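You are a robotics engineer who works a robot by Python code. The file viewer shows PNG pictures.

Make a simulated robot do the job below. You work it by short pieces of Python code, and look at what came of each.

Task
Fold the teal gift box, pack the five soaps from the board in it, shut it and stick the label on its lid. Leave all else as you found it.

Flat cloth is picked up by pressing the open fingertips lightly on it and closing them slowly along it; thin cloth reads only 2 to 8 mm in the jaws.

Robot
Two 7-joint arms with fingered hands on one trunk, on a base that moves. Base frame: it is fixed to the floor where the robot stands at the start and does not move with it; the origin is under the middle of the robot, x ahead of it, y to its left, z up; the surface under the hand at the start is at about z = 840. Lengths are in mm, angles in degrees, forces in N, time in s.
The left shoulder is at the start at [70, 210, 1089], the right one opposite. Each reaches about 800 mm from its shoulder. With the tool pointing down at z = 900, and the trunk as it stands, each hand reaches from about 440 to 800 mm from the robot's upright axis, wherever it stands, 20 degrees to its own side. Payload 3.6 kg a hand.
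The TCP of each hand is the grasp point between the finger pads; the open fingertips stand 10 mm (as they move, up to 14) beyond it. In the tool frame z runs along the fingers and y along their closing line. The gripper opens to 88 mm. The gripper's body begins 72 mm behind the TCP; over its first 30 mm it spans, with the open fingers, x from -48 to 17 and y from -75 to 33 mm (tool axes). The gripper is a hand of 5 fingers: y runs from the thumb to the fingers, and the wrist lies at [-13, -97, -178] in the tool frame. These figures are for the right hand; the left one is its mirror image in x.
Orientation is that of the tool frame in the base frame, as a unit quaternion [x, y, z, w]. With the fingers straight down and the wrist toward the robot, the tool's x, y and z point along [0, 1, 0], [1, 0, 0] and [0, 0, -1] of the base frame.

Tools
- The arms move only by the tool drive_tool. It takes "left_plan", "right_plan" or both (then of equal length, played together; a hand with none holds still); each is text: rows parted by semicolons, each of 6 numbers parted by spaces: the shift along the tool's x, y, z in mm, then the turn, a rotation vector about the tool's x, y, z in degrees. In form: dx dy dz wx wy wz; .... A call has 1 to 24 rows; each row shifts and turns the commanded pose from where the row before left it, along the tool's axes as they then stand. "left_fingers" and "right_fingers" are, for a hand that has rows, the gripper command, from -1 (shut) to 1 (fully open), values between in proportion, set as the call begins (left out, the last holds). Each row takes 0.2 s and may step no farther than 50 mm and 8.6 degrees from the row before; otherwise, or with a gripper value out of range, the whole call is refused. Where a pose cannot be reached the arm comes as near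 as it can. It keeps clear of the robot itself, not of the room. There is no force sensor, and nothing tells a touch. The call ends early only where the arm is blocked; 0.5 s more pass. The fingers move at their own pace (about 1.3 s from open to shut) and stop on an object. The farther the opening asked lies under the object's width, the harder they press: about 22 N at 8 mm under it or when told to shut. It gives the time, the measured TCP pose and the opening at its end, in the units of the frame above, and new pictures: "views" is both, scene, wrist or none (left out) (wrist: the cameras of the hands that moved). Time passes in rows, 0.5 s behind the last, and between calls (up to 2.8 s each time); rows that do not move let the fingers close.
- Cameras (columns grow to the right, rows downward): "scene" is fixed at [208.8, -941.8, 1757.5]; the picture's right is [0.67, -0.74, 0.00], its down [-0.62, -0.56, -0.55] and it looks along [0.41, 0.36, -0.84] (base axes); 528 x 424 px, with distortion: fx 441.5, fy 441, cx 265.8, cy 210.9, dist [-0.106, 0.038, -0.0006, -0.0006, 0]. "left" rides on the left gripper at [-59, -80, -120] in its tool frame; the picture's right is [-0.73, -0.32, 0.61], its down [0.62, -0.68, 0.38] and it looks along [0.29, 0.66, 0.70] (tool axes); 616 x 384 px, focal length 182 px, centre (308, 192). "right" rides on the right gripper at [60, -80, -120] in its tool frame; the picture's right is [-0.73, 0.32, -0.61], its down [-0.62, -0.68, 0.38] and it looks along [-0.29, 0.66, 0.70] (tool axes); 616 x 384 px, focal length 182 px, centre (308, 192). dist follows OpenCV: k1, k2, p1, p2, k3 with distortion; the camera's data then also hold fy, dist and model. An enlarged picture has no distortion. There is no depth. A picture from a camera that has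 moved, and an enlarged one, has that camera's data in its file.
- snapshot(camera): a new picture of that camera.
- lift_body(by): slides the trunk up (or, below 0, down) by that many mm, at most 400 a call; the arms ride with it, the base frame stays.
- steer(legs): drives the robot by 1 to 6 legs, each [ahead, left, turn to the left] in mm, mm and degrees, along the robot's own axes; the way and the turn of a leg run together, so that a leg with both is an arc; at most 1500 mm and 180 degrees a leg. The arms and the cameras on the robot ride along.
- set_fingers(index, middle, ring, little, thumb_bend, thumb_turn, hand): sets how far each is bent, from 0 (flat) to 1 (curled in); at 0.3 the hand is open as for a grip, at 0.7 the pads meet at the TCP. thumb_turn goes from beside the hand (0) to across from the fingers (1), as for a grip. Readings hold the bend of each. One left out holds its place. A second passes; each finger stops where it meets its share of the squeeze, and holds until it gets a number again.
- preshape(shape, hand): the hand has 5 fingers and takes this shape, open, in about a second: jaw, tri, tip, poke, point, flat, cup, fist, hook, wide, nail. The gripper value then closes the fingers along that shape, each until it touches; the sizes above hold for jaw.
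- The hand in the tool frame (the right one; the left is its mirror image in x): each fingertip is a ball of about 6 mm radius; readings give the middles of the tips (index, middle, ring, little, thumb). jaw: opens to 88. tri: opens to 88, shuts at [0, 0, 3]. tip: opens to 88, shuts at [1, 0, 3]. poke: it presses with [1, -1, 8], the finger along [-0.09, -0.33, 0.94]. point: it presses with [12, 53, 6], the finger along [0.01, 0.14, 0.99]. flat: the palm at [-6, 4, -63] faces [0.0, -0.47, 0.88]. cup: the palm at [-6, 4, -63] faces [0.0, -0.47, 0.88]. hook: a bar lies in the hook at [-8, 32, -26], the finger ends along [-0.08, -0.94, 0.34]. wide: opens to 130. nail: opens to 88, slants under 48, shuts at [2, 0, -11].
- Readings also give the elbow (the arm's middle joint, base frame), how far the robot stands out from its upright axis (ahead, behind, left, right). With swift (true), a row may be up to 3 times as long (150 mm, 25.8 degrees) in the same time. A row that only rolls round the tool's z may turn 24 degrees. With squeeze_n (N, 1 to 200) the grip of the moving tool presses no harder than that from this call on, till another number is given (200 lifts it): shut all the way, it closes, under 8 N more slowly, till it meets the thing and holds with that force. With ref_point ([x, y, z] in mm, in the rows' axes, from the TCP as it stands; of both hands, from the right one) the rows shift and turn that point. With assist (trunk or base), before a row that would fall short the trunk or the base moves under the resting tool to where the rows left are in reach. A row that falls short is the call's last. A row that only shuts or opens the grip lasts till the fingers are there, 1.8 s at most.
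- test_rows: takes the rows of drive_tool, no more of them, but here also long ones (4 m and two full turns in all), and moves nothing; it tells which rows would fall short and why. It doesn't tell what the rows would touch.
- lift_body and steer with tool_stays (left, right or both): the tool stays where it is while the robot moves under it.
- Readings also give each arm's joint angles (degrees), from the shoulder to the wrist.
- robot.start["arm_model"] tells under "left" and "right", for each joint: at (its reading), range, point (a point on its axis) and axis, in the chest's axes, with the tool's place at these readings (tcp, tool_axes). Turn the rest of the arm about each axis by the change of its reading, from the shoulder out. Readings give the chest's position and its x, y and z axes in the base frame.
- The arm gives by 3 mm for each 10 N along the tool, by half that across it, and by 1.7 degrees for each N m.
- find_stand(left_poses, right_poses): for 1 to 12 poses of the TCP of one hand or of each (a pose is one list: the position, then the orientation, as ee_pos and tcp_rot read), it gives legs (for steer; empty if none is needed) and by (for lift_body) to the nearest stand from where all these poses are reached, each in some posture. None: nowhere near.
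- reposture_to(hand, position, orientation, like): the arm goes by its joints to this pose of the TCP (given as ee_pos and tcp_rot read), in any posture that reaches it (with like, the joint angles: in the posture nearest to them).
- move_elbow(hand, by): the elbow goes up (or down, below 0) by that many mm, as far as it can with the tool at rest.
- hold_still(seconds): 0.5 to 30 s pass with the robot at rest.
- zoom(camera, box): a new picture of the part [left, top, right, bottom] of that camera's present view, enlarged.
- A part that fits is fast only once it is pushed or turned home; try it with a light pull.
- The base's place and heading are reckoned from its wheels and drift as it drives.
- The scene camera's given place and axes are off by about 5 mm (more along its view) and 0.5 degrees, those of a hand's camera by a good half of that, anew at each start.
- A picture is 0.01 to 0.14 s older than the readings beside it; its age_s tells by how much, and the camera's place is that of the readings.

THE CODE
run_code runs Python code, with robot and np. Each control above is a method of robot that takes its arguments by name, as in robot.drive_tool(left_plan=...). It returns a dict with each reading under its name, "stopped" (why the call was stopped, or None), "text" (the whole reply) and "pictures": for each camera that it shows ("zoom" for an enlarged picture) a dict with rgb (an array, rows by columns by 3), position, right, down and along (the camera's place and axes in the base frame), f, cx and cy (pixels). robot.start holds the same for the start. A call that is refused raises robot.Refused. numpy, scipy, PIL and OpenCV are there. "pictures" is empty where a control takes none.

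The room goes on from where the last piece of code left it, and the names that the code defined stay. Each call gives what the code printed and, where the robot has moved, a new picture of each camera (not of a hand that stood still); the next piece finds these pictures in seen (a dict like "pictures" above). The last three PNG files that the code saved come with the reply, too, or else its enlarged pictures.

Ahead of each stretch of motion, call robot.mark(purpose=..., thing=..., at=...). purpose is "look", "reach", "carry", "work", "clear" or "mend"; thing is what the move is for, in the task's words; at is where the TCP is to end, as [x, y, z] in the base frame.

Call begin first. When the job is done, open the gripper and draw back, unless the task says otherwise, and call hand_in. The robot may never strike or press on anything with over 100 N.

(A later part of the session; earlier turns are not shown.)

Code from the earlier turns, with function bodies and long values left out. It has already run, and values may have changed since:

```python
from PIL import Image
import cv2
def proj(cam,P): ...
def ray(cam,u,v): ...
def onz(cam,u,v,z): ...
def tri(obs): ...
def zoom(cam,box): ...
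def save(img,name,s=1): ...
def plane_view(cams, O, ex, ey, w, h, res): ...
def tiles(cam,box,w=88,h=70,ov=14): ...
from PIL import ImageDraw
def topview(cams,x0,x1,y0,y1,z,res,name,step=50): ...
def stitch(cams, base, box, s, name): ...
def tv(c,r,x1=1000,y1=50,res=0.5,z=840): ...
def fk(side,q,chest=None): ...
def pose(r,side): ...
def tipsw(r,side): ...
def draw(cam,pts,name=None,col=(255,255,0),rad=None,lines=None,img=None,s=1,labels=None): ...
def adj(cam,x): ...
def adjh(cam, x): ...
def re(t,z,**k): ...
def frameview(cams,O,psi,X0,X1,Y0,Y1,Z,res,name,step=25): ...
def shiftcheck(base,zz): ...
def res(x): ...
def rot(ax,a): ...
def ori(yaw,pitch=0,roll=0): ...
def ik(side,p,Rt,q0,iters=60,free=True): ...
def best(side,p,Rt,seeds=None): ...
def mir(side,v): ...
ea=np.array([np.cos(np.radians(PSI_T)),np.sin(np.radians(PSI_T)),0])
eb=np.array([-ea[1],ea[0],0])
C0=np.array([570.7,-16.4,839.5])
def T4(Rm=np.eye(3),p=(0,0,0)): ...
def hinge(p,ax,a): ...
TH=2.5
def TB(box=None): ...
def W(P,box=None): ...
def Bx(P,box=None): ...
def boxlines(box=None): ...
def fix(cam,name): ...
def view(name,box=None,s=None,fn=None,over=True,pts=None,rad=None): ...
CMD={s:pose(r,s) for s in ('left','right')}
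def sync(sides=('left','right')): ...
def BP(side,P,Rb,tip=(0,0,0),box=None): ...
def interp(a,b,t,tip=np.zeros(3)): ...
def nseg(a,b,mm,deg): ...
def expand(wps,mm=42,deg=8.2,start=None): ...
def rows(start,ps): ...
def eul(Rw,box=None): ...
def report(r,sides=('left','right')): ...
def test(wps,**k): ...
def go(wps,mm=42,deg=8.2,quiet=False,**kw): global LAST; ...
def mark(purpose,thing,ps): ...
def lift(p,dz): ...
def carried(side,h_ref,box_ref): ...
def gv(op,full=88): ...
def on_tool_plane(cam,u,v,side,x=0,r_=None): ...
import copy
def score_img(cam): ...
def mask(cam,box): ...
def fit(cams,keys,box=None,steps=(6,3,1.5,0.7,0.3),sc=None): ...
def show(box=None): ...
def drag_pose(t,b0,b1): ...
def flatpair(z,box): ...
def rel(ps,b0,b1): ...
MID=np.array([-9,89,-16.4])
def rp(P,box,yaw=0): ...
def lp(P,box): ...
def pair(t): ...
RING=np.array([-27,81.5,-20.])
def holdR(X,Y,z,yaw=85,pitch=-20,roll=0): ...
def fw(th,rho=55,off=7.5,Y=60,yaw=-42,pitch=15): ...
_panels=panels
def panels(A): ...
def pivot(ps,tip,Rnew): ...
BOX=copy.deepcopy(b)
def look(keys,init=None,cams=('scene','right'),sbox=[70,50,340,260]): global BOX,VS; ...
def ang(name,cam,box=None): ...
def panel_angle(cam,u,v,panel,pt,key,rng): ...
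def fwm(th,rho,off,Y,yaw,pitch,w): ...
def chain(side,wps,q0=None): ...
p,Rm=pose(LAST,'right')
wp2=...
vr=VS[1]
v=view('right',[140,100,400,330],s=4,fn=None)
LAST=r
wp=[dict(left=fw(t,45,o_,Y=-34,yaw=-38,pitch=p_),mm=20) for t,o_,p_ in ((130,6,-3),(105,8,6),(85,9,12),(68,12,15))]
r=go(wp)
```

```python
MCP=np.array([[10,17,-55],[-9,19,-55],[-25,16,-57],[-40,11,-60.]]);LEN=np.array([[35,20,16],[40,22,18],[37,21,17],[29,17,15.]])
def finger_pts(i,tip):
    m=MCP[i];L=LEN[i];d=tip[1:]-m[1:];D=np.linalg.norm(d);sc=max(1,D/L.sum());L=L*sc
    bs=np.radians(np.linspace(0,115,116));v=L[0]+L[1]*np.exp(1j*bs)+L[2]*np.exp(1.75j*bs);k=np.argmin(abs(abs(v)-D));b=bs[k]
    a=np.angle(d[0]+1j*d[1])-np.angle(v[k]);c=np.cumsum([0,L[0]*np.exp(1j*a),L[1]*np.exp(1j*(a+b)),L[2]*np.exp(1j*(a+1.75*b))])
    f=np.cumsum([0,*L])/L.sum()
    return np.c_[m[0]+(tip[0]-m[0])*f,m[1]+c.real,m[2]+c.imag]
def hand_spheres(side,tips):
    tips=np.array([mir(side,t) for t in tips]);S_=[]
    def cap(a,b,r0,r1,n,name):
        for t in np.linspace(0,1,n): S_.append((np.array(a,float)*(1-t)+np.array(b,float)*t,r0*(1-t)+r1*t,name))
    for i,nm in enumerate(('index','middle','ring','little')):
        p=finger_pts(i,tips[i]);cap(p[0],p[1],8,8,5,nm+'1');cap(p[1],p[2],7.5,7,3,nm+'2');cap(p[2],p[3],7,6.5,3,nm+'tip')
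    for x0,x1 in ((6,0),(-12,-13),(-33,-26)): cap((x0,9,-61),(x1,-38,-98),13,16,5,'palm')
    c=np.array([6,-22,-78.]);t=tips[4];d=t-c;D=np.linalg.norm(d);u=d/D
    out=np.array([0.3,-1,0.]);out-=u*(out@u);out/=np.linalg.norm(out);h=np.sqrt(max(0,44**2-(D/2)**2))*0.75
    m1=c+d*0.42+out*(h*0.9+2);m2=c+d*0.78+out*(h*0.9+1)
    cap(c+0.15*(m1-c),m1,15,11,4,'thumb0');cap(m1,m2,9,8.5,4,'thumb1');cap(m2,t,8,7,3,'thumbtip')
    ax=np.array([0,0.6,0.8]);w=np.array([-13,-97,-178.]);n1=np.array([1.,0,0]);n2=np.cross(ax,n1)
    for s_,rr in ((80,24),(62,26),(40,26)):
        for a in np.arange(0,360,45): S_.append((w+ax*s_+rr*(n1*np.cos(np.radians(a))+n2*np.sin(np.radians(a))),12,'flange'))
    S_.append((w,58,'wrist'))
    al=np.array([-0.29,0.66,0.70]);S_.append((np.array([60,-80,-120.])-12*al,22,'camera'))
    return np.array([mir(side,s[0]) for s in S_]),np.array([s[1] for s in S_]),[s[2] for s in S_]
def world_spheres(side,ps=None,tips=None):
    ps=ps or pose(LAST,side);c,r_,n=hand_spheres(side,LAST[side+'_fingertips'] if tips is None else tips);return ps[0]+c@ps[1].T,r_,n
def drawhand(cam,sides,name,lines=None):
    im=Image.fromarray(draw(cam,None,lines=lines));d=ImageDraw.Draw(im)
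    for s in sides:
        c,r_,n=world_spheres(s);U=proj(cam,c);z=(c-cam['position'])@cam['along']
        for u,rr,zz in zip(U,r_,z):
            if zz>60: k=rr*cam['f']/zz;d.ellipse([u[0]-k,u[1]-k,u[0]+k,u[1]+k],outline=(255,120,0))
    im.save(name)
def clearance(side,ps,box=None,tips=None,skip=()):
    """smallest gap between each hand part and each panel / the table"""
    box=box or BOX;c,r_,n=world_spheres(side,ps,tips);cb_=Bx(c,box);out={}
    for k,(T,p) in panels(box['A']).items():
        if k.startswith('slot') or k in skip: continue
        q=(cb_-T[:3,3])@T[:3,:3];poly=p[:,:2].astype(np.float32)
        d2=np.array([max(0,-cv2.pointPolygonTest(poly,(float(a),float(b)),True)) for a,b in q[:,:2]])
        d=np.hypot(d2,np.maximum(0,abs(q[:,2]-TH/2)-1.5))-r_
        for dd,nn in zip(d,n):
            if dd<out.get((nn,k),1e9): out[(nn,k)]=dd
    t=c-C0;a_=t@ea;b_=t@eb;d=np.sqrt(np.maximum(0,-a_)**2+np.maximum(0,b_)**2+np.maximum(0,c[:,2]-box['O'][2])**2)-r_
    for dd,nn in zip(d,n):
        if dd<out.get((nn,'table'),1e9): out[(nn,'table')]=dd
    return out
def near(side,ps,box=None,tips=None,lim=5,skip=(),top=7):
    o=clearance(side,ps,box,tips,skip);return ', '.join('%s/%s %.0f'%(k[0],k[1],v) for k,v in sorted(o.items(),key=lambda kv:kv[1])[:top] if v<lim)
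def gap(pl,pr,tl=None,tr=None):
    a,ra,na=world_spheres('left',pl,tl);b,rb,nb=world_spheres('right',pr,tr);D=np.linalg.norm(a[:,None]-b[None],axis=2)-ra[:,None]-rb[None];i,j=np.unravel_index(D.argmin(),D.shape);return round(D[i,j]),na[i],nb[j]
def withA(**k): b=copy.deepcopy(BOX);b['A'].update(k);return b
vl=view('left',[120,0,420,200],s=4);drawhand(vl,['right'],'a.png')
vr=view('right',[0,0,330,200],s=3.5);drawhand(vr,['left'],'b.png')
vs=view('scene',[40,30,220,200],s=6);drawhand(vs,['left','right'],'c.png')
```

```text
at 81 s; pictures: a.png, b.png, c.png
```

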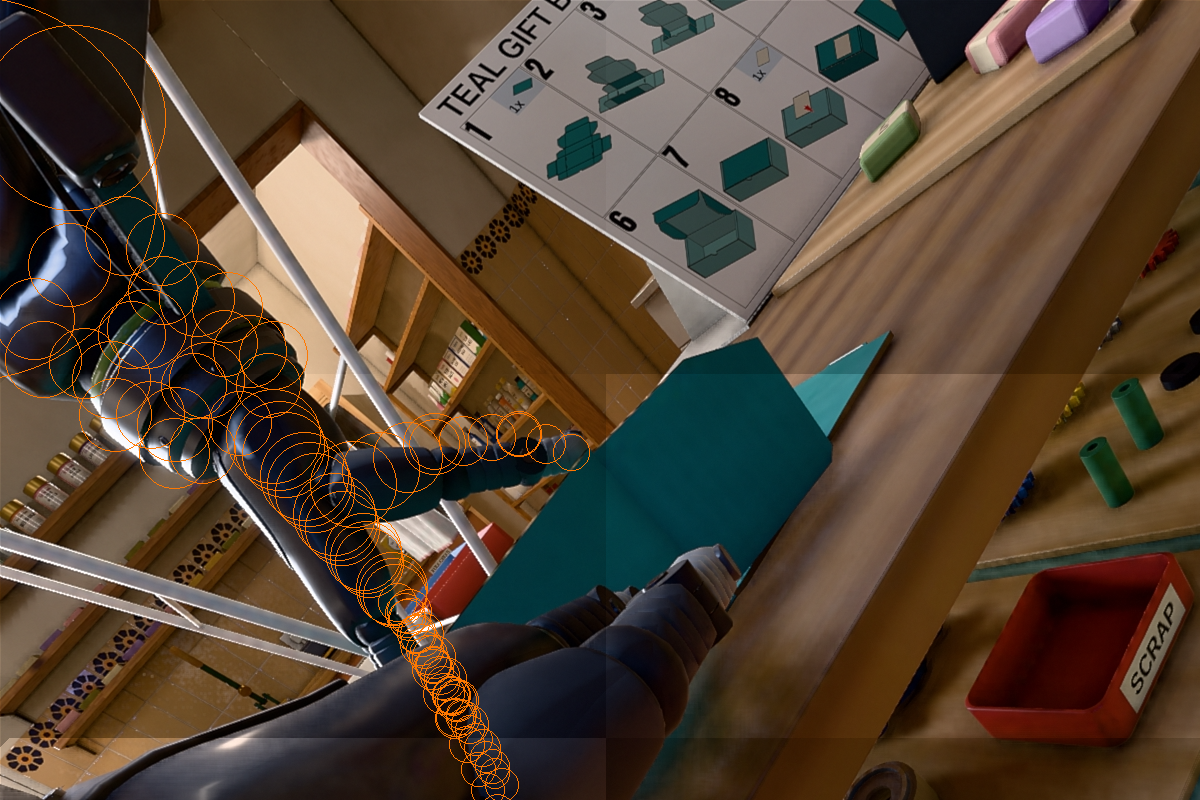

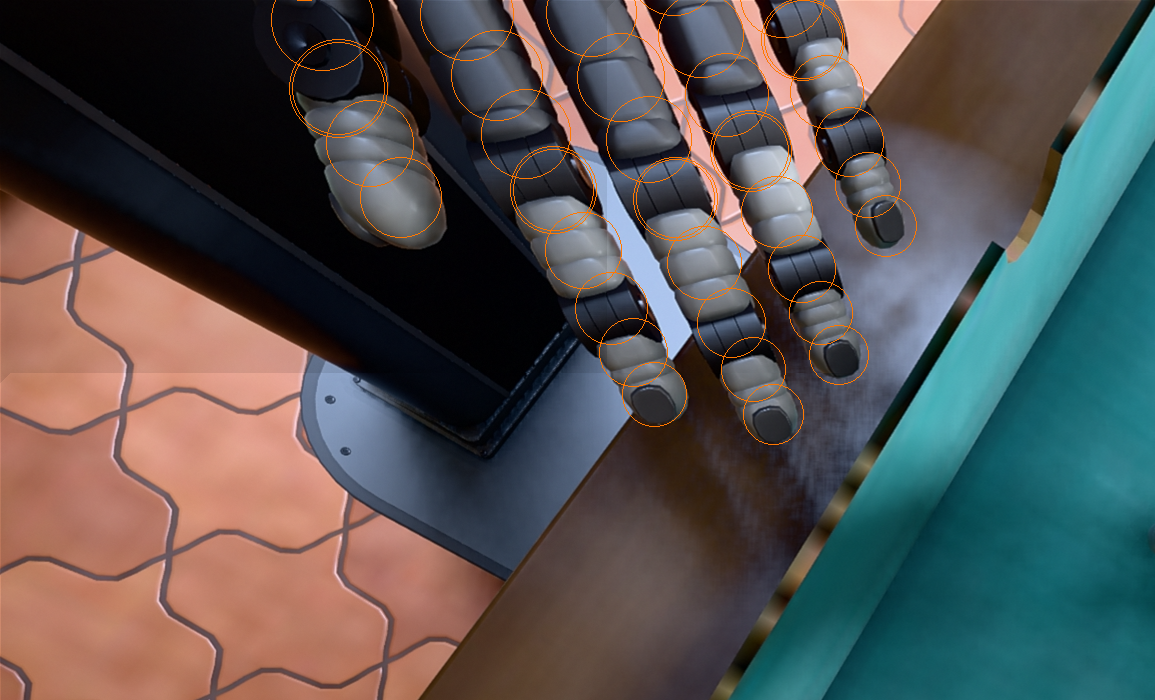

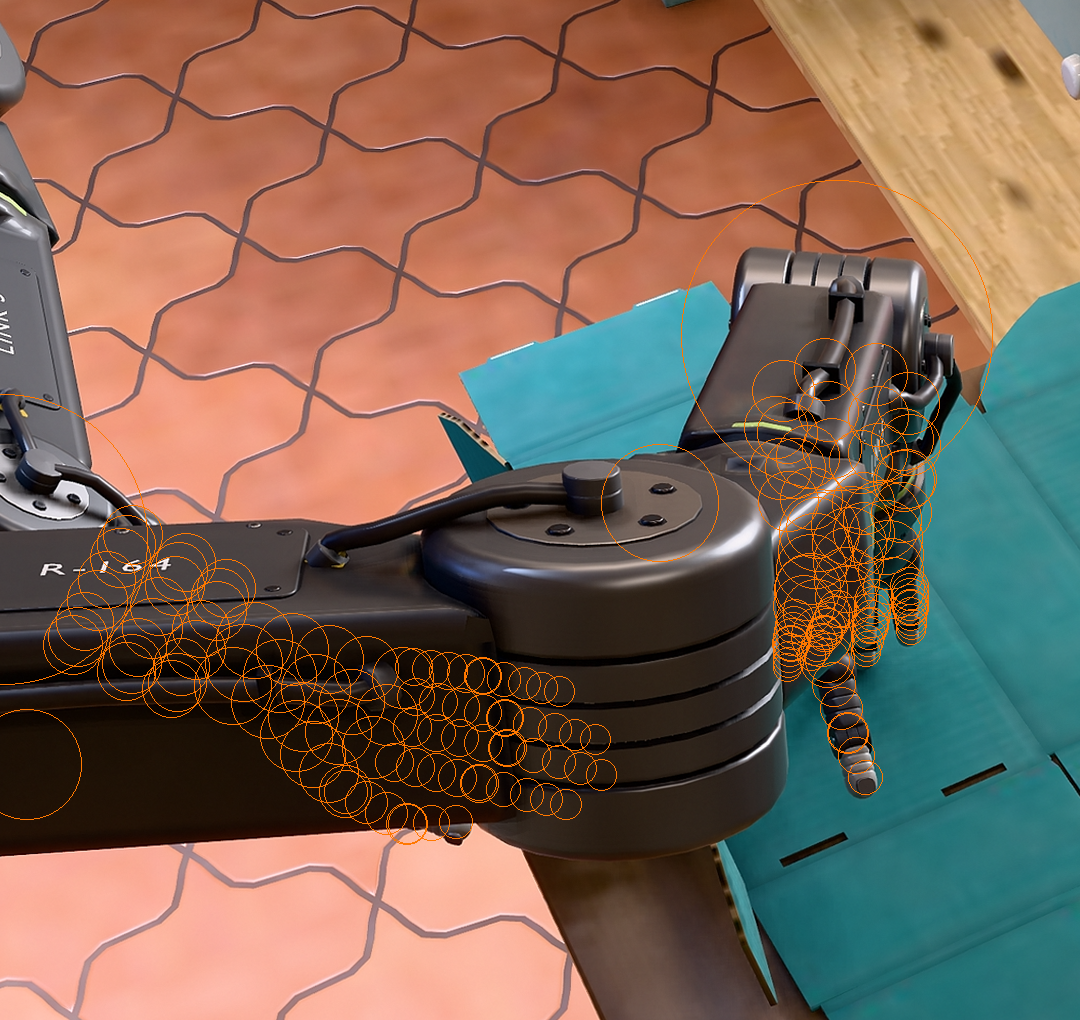

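```python
import inspect
_hs=hand_spheres
def hand_spheres(side,tips):
    c,r_,n=_hs(side,tips)
    for i,nn in enumerate(n):
        if nn=='palm': c[i]+=4*np.array([0,0.47,-0.88]);r_[i]+=2
    return c,r_,n
BOX['A']=dict(f=85,efL=-11,efR=-11)
FD=np.array([0,0.88,0.475]);FD/=np.linalg.norm(FD);DD=np.array([0,FD[2],-FD[1]])
def ori_fd(f,d):
    f=np.array(f,float);f/=np.linalg.norm(f);d=np.array(d,float);d-=f*(d@f);d/=np.linalg.norm(d)
    return np.c_[f,d,np.cross(f,d)]@np.c_[FD,DD,np.cross(FD,DD)].T
def bw(th,r_,Y,thh,beta,delta,off=7.5):
    t=np.radians(th);P=np.array([73.5,Y,0])+r_*np.array([np.cos(t),0,np.sin(t)])-off*np.array([-np.sin(t),0,np.cos(t)])
    t=np.radians(thh);u=np.array([np.cos(t),0,np.sin(t)]);n=np.array([-np.sin(t),0,np.cos(t)]);b_,d_=np.radians([beta,delta])
    f=np.cos(d_)*(np.cos(b_)*np.array([0,-1,0])-np.sin(b_)*u)+np.sin(d_)*n
    return BP('left',P,ori_fd(f,n),tip=mir('left',MID))
TL=[list(t) for t in LAST['left_fingertips']];TLa=TL[:4]+[[0,-50.5,1]]
def margin(side,ps,dz=0,seed=None):
    c=np.array(LAST['chest position'])+[0,0,dz];A=np.array(LAST['chest axes']).T
    b=best(side,A.T@(ps[0]-c),A.T@ps[1],seeds=seed)
    return None if b is None else (int(b[0]),b[1].round().astype(int).tolist())
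for a in ((0,158,147,0,-30,-13,14),(15,150,120,10,-25,-6),(25,125,75,22,-15,0),(45,100,65,45,-5,4),(70,88,60,68,8,6),(90,86,55,85,18,8),(110,86,50,92,22,4),(130,86,45,95,25,0)):
    p=bw(*a);b=withA(b=a[0])
    print(a,margin('left',p,0),margin('left',p,-90),'\n    beside:',near('left',p,b,TL,lim=4),'\n    across:',near('left',p,b,TLa,lim=4))
for X,Y,yaw,pitch,roll in ((-35,-60,90,-12,0),(-30,-60,90,-12,-15),(-35,-75,90,-12,0),(-30,-40,85,-12,-15),(-35,-60,80,-15,0)):
    p=holdR(X,Y,7,yaw,pitch,roll)
    print((X,Y,yaw,pitch,roll),margin('right',p,-90),[(t,near('right',p,withA(b=t),lim=3,skip=('base',),top=3)) for t in (120,128,135)])
```

```text
(0, 158, 147, 0, -30, -13, 14) None (32, [57, 34, -65, 46, 119, -49, -75]) 
    beside: index2/wL 1, indextip/wL 1, middle2/wL 1, middletip/wL 1 
    across: index2/wL 1, indextip/wL 1, middle2/wL 1, middletip/wL 1
(15, 150, 120, 10, -25, -6) (9, [54, 15, -28, 11, 108, -60, -117]) (34, [52, 35, -57, 53, 125, -46, -90]) 
    beside: middle1/wL -8, middle2/wL -8, index2/wL -7, index1/wL -6, indextip/wL -5, middletip/wL -4, ring2/wL -3 
    across: middle1/wL -8, middle2/wL -8, index2/wL -7, index1/wL -6, indextip/wL -5, middletip/wL -4, ring2/wL -3
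(25, 125, 75, 22, -15, 0) None (35, [71, 34, -105, 50, 9, 45, 43]) 
    beside: camera/iL -12, palm/wL -4, middle1/wL -4, thumbtip/b -3, middle2/wL -3, little1/wL -3, little2/wL -3 
    across: camera/iL -12, palm/wL -4, middle1/wL -4, middle2/wL -3, little1/wL -3, little2/wL -3, index1/wL -3
(45, 100, 65, 45, -5, 4) None (30, [64, 36, -88, 53, -5, 50, 24]) 
    beside: palm/wL -5, camera/iL -2, palm/ebL -2, middle1/wL -1, middle2/lid -0, middletip/lid -0, middle2/wL -0 
    across: palm/wL -5, camera/iL -2, palm/ebL -2, middle1/wL -1, middle2/lid -0, middletip/lid -0, middle2/wL -0
(70, 88, 60, 68, 8, 6) (28, [65, 33, -102, 49, 7, 53, -11]) (34, [65, 43, -83, 67, -17, 46, 10]) 
    beside: palm/wL -4, middle2/lid -0, middletip/lid -0, indextip/b 0, middle1/lid 0, indextip/lid 0, middle1/wL 1 
    across: palm/wL -4, middle2/lid -0, middletip/lid -0, indextip/b 0, middle1/lid 0, indextip/lid 0, middle1/wL 1
(90, 86, 55, 85, 18, 8) (42, [66, 43, -95, 71, -8, 38, -19]) (44, [69, 49, -84, 83, -28, 37, 5]) 
    beside: indextip/b -1, indextip/lid -0, middletip/lid 0, palm/wL 0, middle2/lid 1, index2/lid 2, middle1/lid 2 
    across: indextip/b -1, indextip/lid -0, middletip/lid 0, palm/wL 0, middle2/lid 1, index2/lid 2, middle1/lid 2
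(110, 86, 50, 92, 22, 4) (54, [55, 51, -82, 90, -28, 23, -12]) (44, [71, 57, -90, 100, -34, 20, 5]) 
    beside: thumbtip/ebL -6, thumbtip/b -5, indextip/lid -5, indextip/b -5, index2/lid -2, palm/wL -2, middletip/lid -0 
    across: indextip/lid -5, indextip/b -5, index2/lid -2, palm/wL -2, middletip/lid -0, index2/b 1, middle2/lid 1
(130, 86, 45, 95, 25, 0) (42, [51, 55, -82, 101, -36, 10, -10]) (32, [72, 61, -95, 112, -58, 7, 25]) 
    beside: indextip/lid -7, index2/lid -6, thumbtip/b -4, thumbtip/ebL -4, indextip/b -3, thumbtip/wL -3, thumb1/ebL -2 
    across: indextip/lid -7, index2/lid -6, indextip/b -3, index1/lid -2, middletip/lid -1, palm/wL 0, index1/wL 1
(-35, -60, 90, -12, 0) (28, [87, 52, -106, 109, 99, -53, -41]) [(120, 'flange/wR -9, palm/wR 2'), (128, 'palm/wR -16, flange/wR -10'), (135, 'palm/wR -17, flange/wR -2, little1/wR -0')]
(-30, -60, 90, -12, -15) (24, [74, 58, -93, 119, 74, -51, -33]) [(120, 'indextip/table 2, middletip/table 3'), (128, 'flange/wR -6, palm/wR 0, indextip/table 2'), (135, 'palm/wR -16, flange/wR -11, indextip/table 2')]
(-35, -75, 90, -12, 0) (28, [89, 53, -108, 109, 101, -52, -44]) [(120, 'flange/wR 1'), (128, 'palm/wR -8, flange/wR -7'), (135, 'palm/wR -15, little1/wR -0, flange/wR 3')]
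(-30, -40, 85, -12, -15) (21, [70, 55, -90, 122, 66, -54, -20]) [(120, 'palm/f -5, palm/efR -4, thumb0/efR -1'), (128, 'flange/wR -6, palm/f -5, palm/efR -4'), (135, 'palm/wR -13, flange/wR -9, palm/f -5')]
(-35, -60, 80, -15, 0) (18, [74, 54, -89, 115, 84, -62, -23]) [(120, 'flange/wR -3'), (128, 'flange/wR -8, palm/wR -8'), (135, 'palm/wR -18, flange/wR -6')]
at 81 s; pictures: none, as the robot has not moved
```

```python
def lt(P,yaw,pitch=15,roll=0,tip=MID): return BP('left',P,ori(yaw,pitch,roll),tip=mir('left',tip))
def scan(wps,box=None,tips=None,lim=3,skip=(),every=1,boxes=None,start=None):
    ex=expand(wps,start=start);n=len(next(iter(ex.values())))
    for i in range(0,n,every):
        o=[]
        for s in ex:
            t=near(s,ex[s][i],box,(tips or {}).get(s),lim,skip,top=3)
            if t:o.append(s+': '+t)
        g=gap(ex['left'][i] if 'left' in ex else (start or CMD)['left'],ex['right'][i] if 'right' in ex else (start or CMD)['right'],(tips or {}).get('left'),(tips or {}).get('right'))
        if g[0]<10:o.append('hands %s'%(g,))
        if o: print(' row',i+1,' | '.join(o))
HB=lambda z: holdR(-27,-65,z,90,-13,-14)
wp=[dict(left=lt((-125,100,40),-55),right=lift(CMD['right'],22)),dict(left=lt((-105,208,42),-70),right=HB(26)),dict(left=lt((0,215,45),-60)),dict(left=lt((120,215,42),-55))]
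scan(wp);test(wp)
```

```text
row 1 right: middletip/base -5, middletip/table -2, ringtip/base -1
 row 2 right: middletip/base -1, middletip/table 2
left 15 rows: every row is in reach
left fingertips at the last pose, as now bent (base frame): [[816.0, -30.0, 886.0], [837.0, -33.0, 883.0], [852.0, -20.0, 885.0], [864.0, 5.0, 891.0], [782.0, -1.0, 895.0]]
right 15 rows: every row is in reach
right fingertips at the last pose, as now bent (base frame): [[590.0, -256.0, 869.0], [607.0, -247.0, 871.0], [625.0, -265.0, 877.0], [634.0, -284.0, 895.0], [553.0, -383.0, 879.0]]
at 81 s; pictures: scene
```

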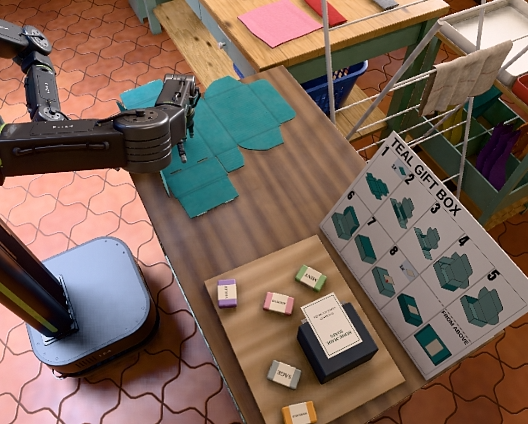

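```python
mark('reach','lid and back wall of the teal gift box',lt((232,147,-14),-60))
r=go(wp,quiet=True)
robot.set_fingers(thumb_bend=0.05,hand='right')
r=robot.lift_body(by=-90,tool_stays='both');LAST=r;report(r)
look(['x','y','psi','f','efL','efR'],dict(f=85,efL=-11,efR=-11),cams=('scene','right','left'))
wp=[dict(left=lt((232,190,22),-60),right=HB(14)),dict(left=lt((232,188,-16),-60),right=HB(-9),mm=14),dict(left=lt((232,148,-16),-60),mm=16)]
BW=[(8,155,138,4,-28,-10,8),(18,146,112,10,-20,-7),(27,125,78,20,-8,-4),(45,100,65,42,-2,2),(70,88,60,68,8,6),(90,86,55,85,18,8),(110,86,50,98,22,4),(130,86,45,112,25,0)]
test(wp+[dict(left=bw(*a)) for a in BW])
```

```text
left t 88.4 tcpB [ 67.4 278.9   1.2] ypr [-55.1  14.9  -0. ] err [ 1.7  2.1 -1.9] 0.2deg open 0.3 
  q [63.2, 69.4, -84.7, 92.6, -54.1, 30.8, 119.4] elbowB [-261.  497.  250.] bend [0.0, 0.0, 0.0, 0.0, 0.7, 0.0] 
  tips [[-10.5, 80.6, -21.0], [9.3, 88.7, -16.0], [27.1, 81.7, -19.1], [46.5, 64.2, -30.5], [-33.0, 46.7, -40.5]] 
  tipsB [[100.3, 213.4, 42.2], [121.7, 217.2, 39.4], [132.0, 233.6, 40.6], [136.6, 260.9, 47.1], [60.2, 231.5, 52.3]]
right t 88.4 tcpB [ -38.5 -153.4   33.5] ypr [ 90.2 -13.  -14.1] err [-1.7  2.   5.8] 0.2deg open 129.2 
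  q [94.5, 56.3, -112.0, 120.7, 81.7, -45.5, -29.9] elbowB [-228. -440.  313.] bend [0.01, 0.0, 0.0, 0.0, 0.11, 0.92] 
  tips [[9.9, 80.5, -21.1], [-1.7, 90.4, -17.7], [-26.6, 81.7, -20.3], [-46.0, 64.3, -29.9], [6.2, -63.4, -4.0]] 
  tipsB [[-48.9, -70.2, 33.4], [-36.3, -61.3, 30.9], [-13.2, -69.1, 41.3], [2.4, -83.9, 58.9], [-48.7, -214.3, 49.6]]
a 145.8 b -141.8 rel.psi 2.4 {'f': 82.3, 'efL': -9.5, 'efR': -12.1}
left 28 rows: every row is in reach
left fingertips at the last pose, as now bent (base frame): [[705.0, -149.0, 896.0], [696.0, -164.0, 909.0], [689.0, -162.0, 927.0], [682.0, -148.0, 951.0], [721.0, -107.0, 891.0]]
right 28 rows: every row is in reach
right fingertips at the last pose, as now bent (base frame): [[589.0, -254.0, 835.0], [605.0, -248.0, 834.0], [624.0, -263.0, 844.0], [634.0, -282.0, 862.0], [545.0, -390.0, 853.0]]
at 88 s; pictures: scene, right, left, a.png, b.png, c.png
```

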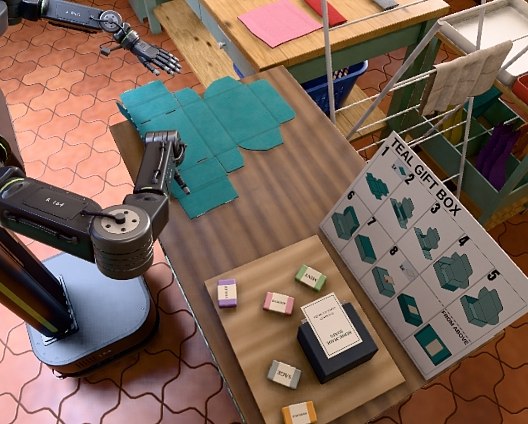

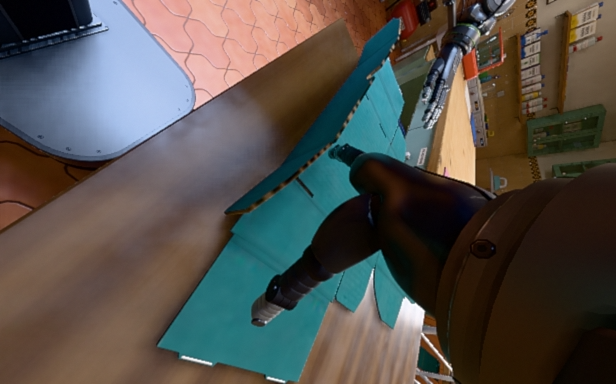

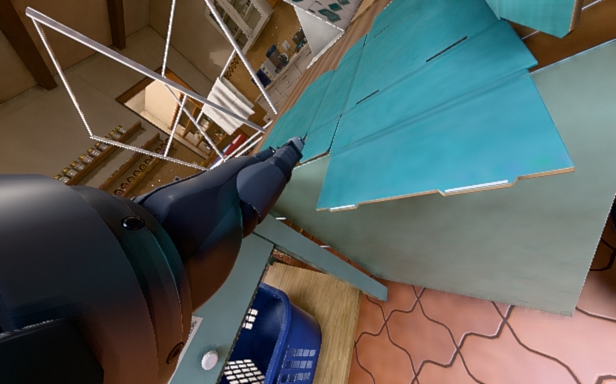

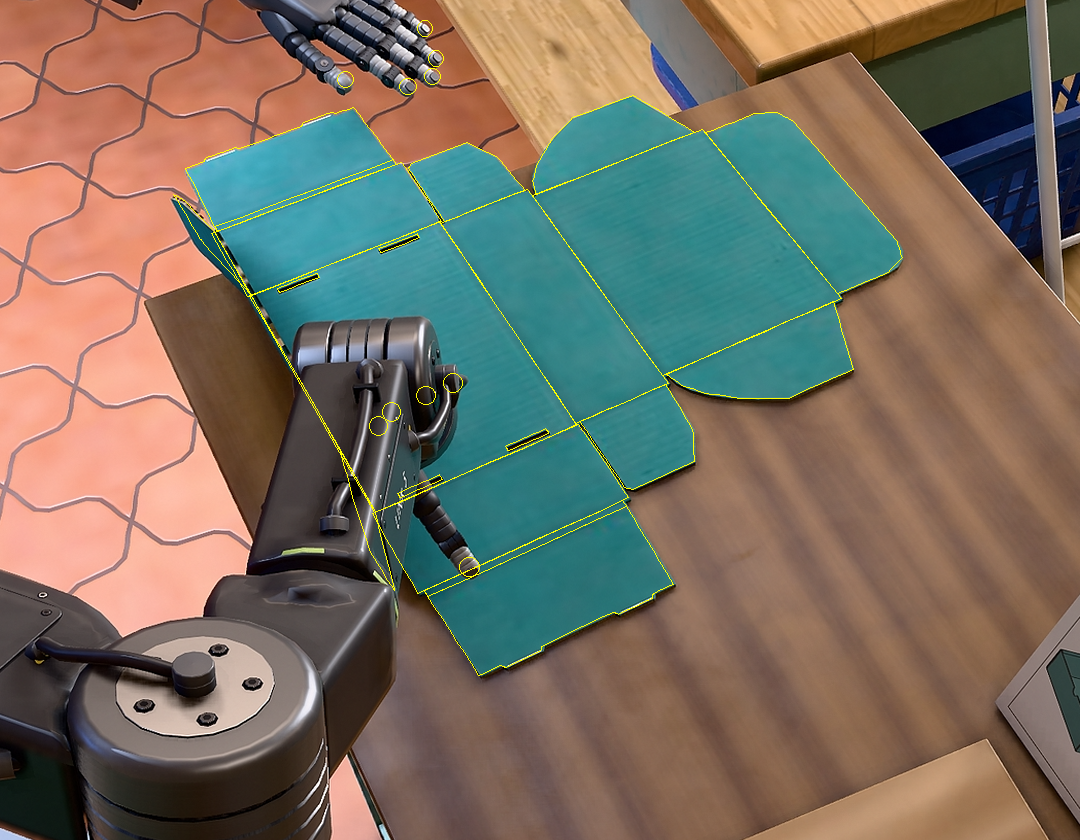

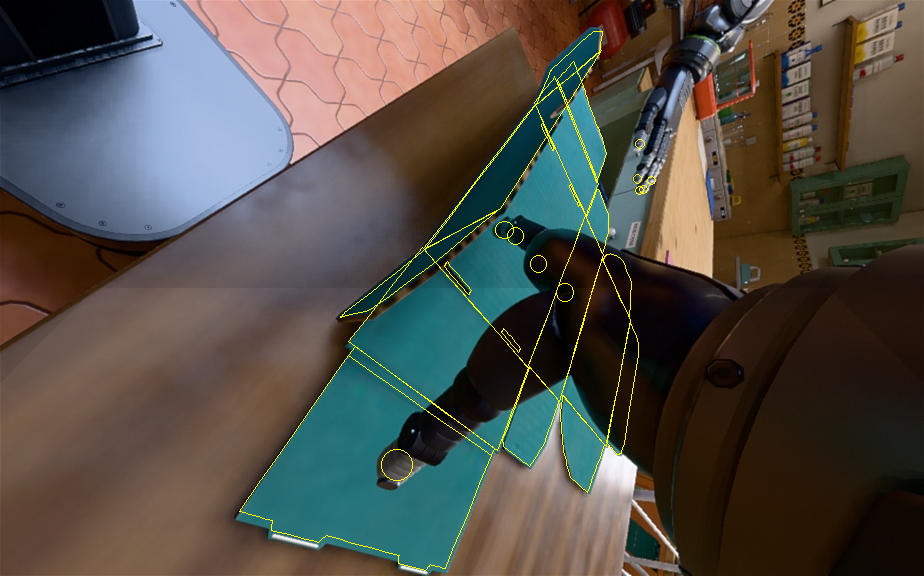

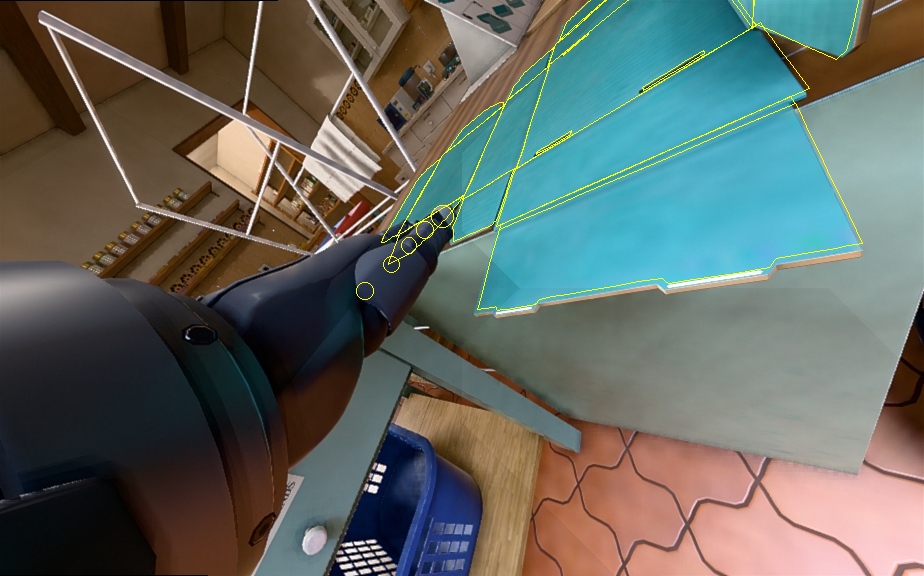

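```python
sync()
scan(wp,skip=('base',))
r=go(wp)
mark('work','lid and back wall of the teal gift box',bw(*BW[-1]))
r=go([dict(left=bw(*a),mm=20) for a in BW[:3]]);report(r,['right'])
look(['x','y','psi','b','lid','wL','tiltf'],dict(b=22,lid=8,wL=5),cams=('scene','right','left'))
```

```text
row 4 right: middletip/table -1, indextip/table 2
 row 5 right: middletip/table -6, indextip/table -6, ringtip/table 2
 row 6 right: indextip/table -7, middletip/table -7, ringtip/table -6
 row 7 right: indextip/table -7, middletip/table -7, ringtip/table -6
 row 8 right: indextip/table -7, middletip/table -7, ringtip/table -6
 row 9 left: index2/wL 3, indextip/wL 3 | right: indextip/table -7, middletip/table -7, ringtip/table -6
left t 91.4 tcpB [181.4 213.  -53.5] ypr [-59.8  15.1  -0.1] err [-1.9 -1.2  1.4] 0.2deg open 0.3 
  q [62.6, 36.4, -78.8, 47.1, -47.7, 45.3, 101.3] elbowB [-152.  374.  193.] bend [0.0, 0.0, 0.0, 0.0, 0.7, 0.0] 
  tips [[-10.5, 80.6, -21.0], [9.3, 88.7, -16.0], [27.1, 81.7, -19.1], [46.5, 64.2, -30.5], [-33.0, 46.7, -40.5]] 
  tipsB [[208.8, 145.3, -12.2], [230.5, 147.3, -14.9], [242.0, 162.8, -13.8], [248.8, 189.8, -7.4], [170.3, 166.7, -2.2]]
right t 91.4 tcpB [ -35.2 -155.1   -2.7] ypr [ 89.1  -9.4 -14.4] err [1.5 0.3 4.6] 3.5deg open 134.6 
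  q [88.7, 56.4, -112.7, 118.0, 78.9, -38.7, -31.5] elbowB [-227. -443.  294.] bend [0.0, 0.0, 0.0, 0.0, 0.1, 0.92] 
  tips [[8.2, 84.1, -24.6], [-4.7, 94.2, -23.6], [-26.6, 81.7, -20.3], [-46.0, 64.3, -29.9], [6.4, -63.8, -5.1]] 
  tipsB [[-44.4, -68.0, 5.4], [-31.0, -58.4, 6.1], [-9.8, -71.6, 10.4], [5.7, -87.4, 27.2], [-46.3, -217.0, 10.7]]
left t 93.3 tcpB [187.8 153.9  -3.8] ypr [-81.1  27.7  19.6] err [-0.1  3.5  1.3] 0.5deg open 80.7 
  q [60.3, 31.7, -66.6, 45.2, -42.6, 57.0, 68.1] elbowB [-144.  352.  185.] bend [0.03, 0.01, 0.0, 0.0, 0.7, 0.0] 
  tips [[-8.9, 78.3, -18.4], [8.9, 87.6, -12.6], [27.1, 81.7, -19.1], [46.5, 64.2, -30.5], [-33.6, 47.6, -40.1]] 
  tipsB [[171.4, 89.8, 42.8], [189.9, 81.6, 48.0], [204.5, 92.2, 57.0], [218.7, 115.5, 65.3], [141.0, 122.7, 39.2]]
right t 93.3 tcpB [ -35.  -154.    -2.7] ypr [ 89.   -9.5 -14.4] err [1.7 1.4 4.6] 3.4deg open 134.6 
  q [88.8, 56.4, -112.7, 118.1, 78.5, -38.7, -30.9] elbowB [-228. -448.  294.] bend [0.0, 0.0, 0.0, 0.0, 0.09, 0.92] 
  tips [[7.3, 83.6, -25.3], [-4.6, 94.5, -23.9], [-26.6, 81.7, -20.3], [-46.0, 64.3, -29.9], [6.4, -63.8, -5.1]] 
  tipsB [[-43.2, -67.2, 6.3], [-30.7, -56.9, 6.1], [-9.3, -70.5, 10.2], [6.2, -86.3, 27.0], [-46.2, -215.8, 10.8]]
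a 154.2 b -138.7 rel.psi -2.4 {'f': 82.3, 'efL': -9.5, 'efR': -12.1, 'b': 33.2, 'lid': 6.8, 'wL': 24.8}
at 95 s; pictures: scene, right, left, a.png, b.png, c.png
```

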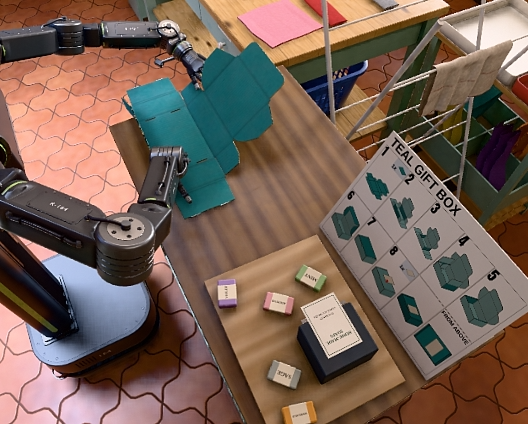

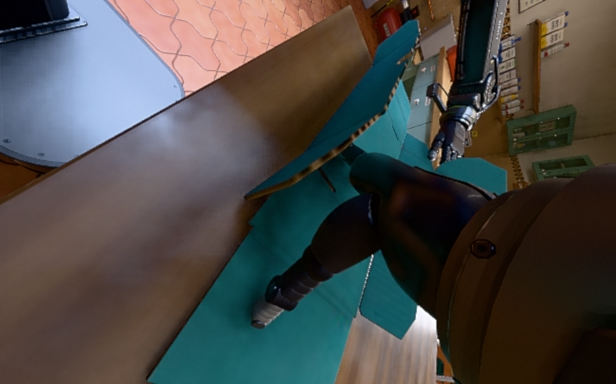

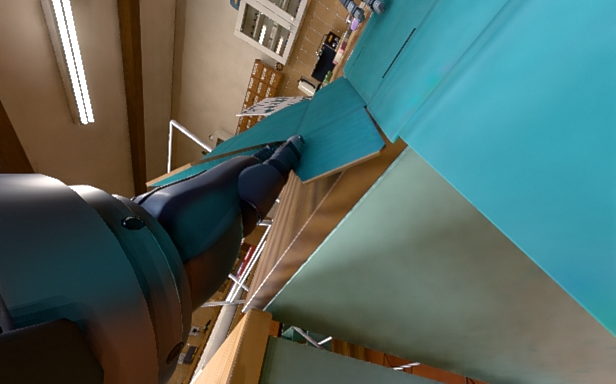

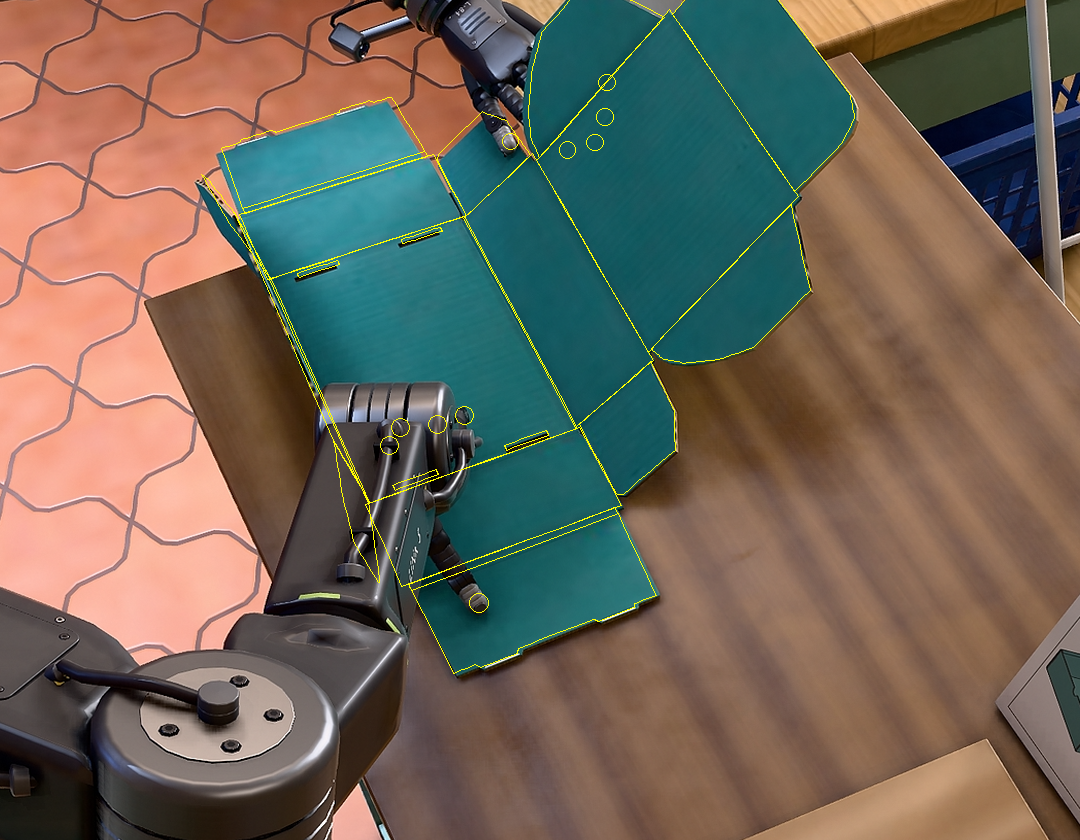

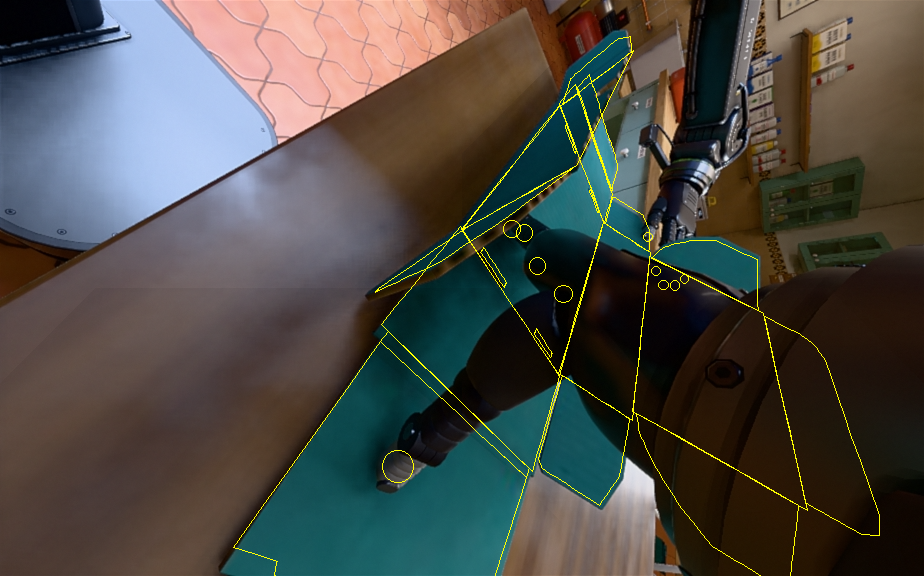

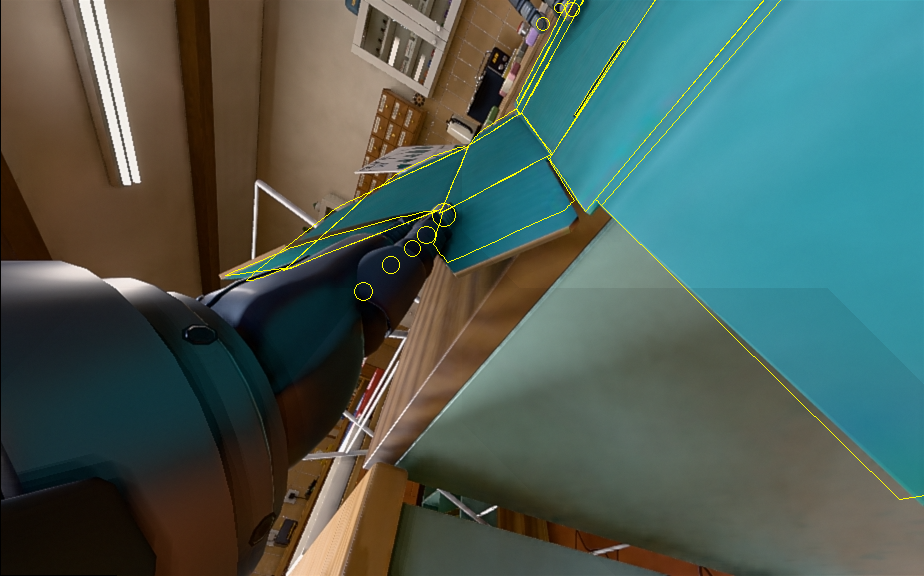

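```python
report(LAST,['left'])
u=TB()[:3,:3]@np.array([np.cos(np.radians(42)),0,np.sin(np.radians(42))])
p=(CMD['left'][0]+24*u,CMD['left'][1])
print(near('left',CMD['left'],lim=4));print(near('left',p,lim=6))
print(near('left',p,tips=TL[:4]+[[-49.7,20.5,-27.8]],lim=8));print(near('left',p,tips=TL[:4]+[[-46.5,-50,-10]],lim=8));print(near('left',p,tips=TLa,lim=8))
test([dict(left=p)])
```

```text
left t 93.3 tcpB [165.9 165.6  -3.8] ypr [-76.3  27.7  19.6] err [-0.4  3.5  1.3] 0.5deg open 80.7 
  q [60.3, 31.7, -66.6, 45.2, -42.6, 57.0, 68.1] elbowB [-181.  335.  185.] bend [0.03, 0.01, 0.0, 0.0, 0.7, 0.0] 
  tips [[-8.9, 78.3, -18.4], [8.9, 87.6, -12.6], [27.1, 81.7, -19.1], [46.5, 64.2, -30.5], [-33.6, 47.6, -40.1]] 
  tipsB [[154.9, 100.4, 42.8], [174.1, 93.8, 48.0], [187.8, 105.6, 57.0], [200.0, 129.9, 65.3], [121.9, 130.7, 39.2]]
thumb1/ebL -9, thumbtip/ebL -8, thumb0/ebL -8, indextip/lid 4, indextip/wL 4
thumbtip/wL -3, indextip/lid 3, indextip/wL 3, thumb1/ebL 4, index2/wL 4, thumbtip/ebL 4, index2/lid 6
thumb1/ebL -1, indextip/lid -0, indextip/wL -0, thumbtip/ebL 0, index2/wL 1, index2/lid 3, index1/wL 6
indextip/lid -0, indextip/wL -0, index2/wL 1, index2/lid 3, index1/wL 6, middle2/wL 6, middletip/wL 6
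indextip/lid -0, indextip/wL -0, index2/wL 1, index2/lid 3, index1/wL 6, middle2/wL 6, middletip/wL 6
left 1 rows: every row is in reach
left fingertips at the last pose, as now bent (base frame): [[860.0, -178.0, 899.0], [878.0, -192.0, 903.0], [895.0, -187.0, 913.0], [915.0, -169.0, 921.0], [843.0, -138.0, 894.0]]
at 95 s; pictures: scene
```

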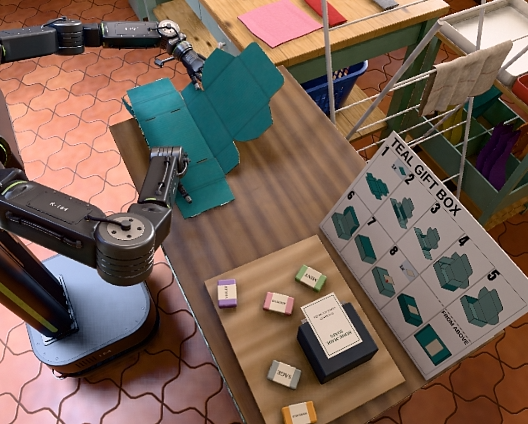

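```python
p=(CMD['left'][0]+28*u,CMD['left'][1])
mark('mend','lid and back wall of the teal gift box',p)
r=go([dict(left=p,mm=14)],quiet=True)
r=robot.set_fingers(thumb_bend=0.3,thumb_turn=0.97,hand='left');LAST=r;report(r,['left'])
look(['x','y','psi','b','lid','wL','ebL'],cams=('scene','left'))
```

```text
left t 97.2 tcpB [185.3 160.8  16.5] ypr [-76.6  27.4  19.6] err [-1.8 -1.3  2.8] 0.3deg open 108.9 
  q [64.5, 27.3, -67.0, 37.0, -43.0, 60.8, 68.1] elbowB [-166.  314.  194.] bend [0.0, 0.02, 0.0, 0.0, 0.34, 0.21] 
  tips [[-8.9, 82.5, -21.8], [8.8, 86.4, -13.3], [27.1, 81.7, -19.1], [46.5, 64.2, -30.5], [-81.4, -16.4, -40.1]] 
  tipsB [[173.1, 92.9, 67.5], [192.9, 90.0, 68.0], [207.1, 100.4, 76.9], [219.5, 124.7, 85.4], [93.9, 173.0, 15.7]]
a 133.2 b -125.2 rel.psi 7.0 {'f': 82.3, 'efL': -9.5, 'efR': -12.1, 'b': 24.2, 'lid': 12.7, 'wL': 16.9, 'ebL': 3.4}
at 97 s; pictures: scene, left, a.png, b.png
```

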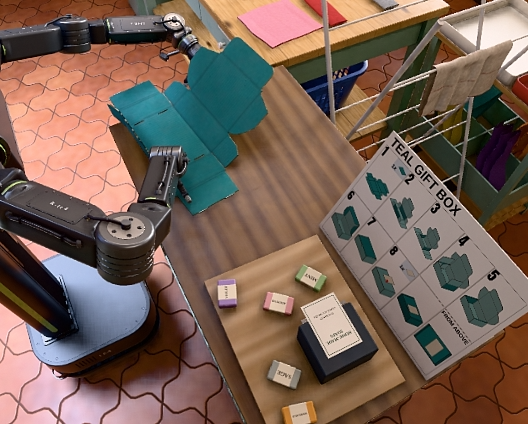

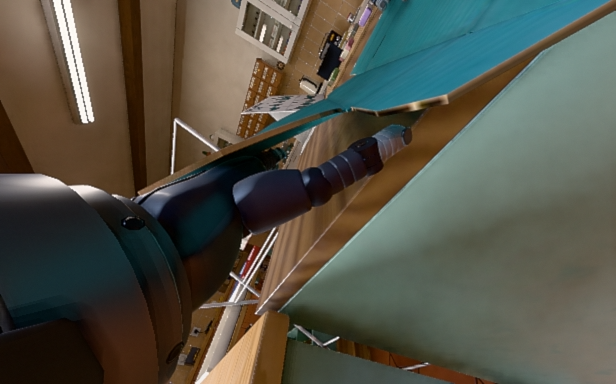

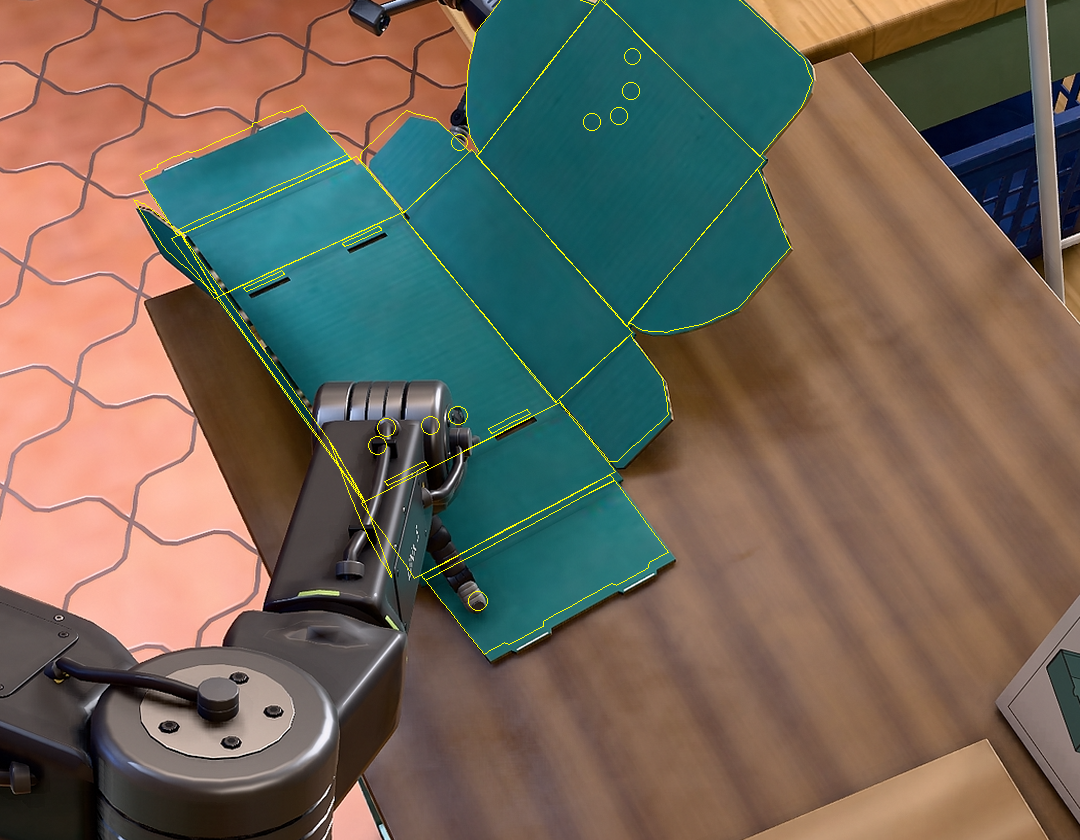

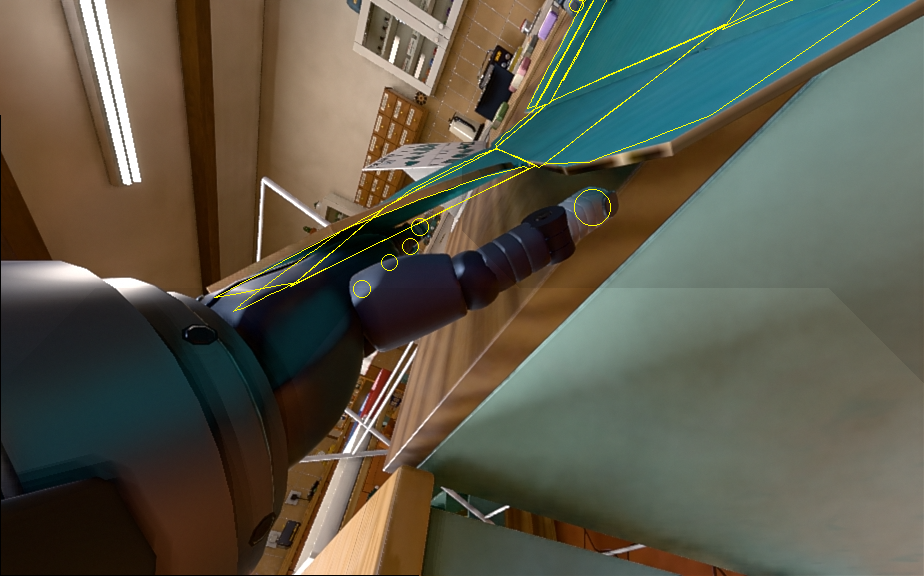

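```python
def panels(A):
    out=_panels(A);T=np.eye(4)
    if A.get('tilt'): T=hinge((73.5,0,0),(0,1,0),A['tilt'])
    if A.get('tiltf'): T=hinge((-73.5,0,0),(0,-1,0),A['tiltf'])@T
    if A.get('tiltr'): T=hinge((0,111.5,0),(-1,0,0),A['tiltr'])@T
    if A.get('tiltl'): T=hinge((0,-111.5,0),(1,0,0),A['tiltl'])@T
    return {k:(T@v[0],v[1]) for k,v in out.items()}
vs=view('scene',[70,20,340,260],s=4);vr=view('right',s=1.5);vl=view('left',s=1.5)
b=copy.deepcopy(BOX);b['O']=b['O']-5*eb+3*ea;b['A'].update(b=32,lid=6,wL=15,ebL=0)
b=fit([vs,vr],['x','y','psi','b','lid','wL','ebL','tiltf','tiltl','f'],box=b);show(b)
draw(vs,None,'a.png',lines=boxlines(b));draw(vr,None,'b.png',lines=boxlines(b));draw(vl,tipsw(LAST,'left'),'c.png',lines=boxlines(b),rad=6);report(LAST,['right'])
```

```text
a 134.3 b -133.4 rel.psi 7.0 {'f': 81.2, 'efL': -9.5, 'efR': -12.1, 'b': 32, 'lid': 6, 'wL': 13.5, 'ebL': -1.0}
right t 97.2 tcpB [ -39.4 -166.5   -2.9] ypr [ 85.   -9.7 -14.3] err [-0.7  3.5  4.4] 3.2deg open 137.4 
  q [88.8, 56.1, -112.8, 118.1, 78.9, -39.0, -31.5] elbowB [-249. -443.  294.] bend [0.0, 0.0, 0.0, 0.0, 0.11, 0.97] 
  tips [[9.8, 84.8, -27.3], [-0.8, 96.4, -26.4], [-26.6, 81.7, -20.3], [-46.0, 64.3, -29.9], [4.4, -65.1, -5.8]] 
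  tipsB [[-44.3, -77.5, 6.9], [-32.4, -67.2, 6.7], [-8.0, -84.9, 9.7], [6.3, -101.8, 26.5], [-53.2, -228.7, 12.2]]
at 97 s; pictures: a.png, b.png, c.png
```

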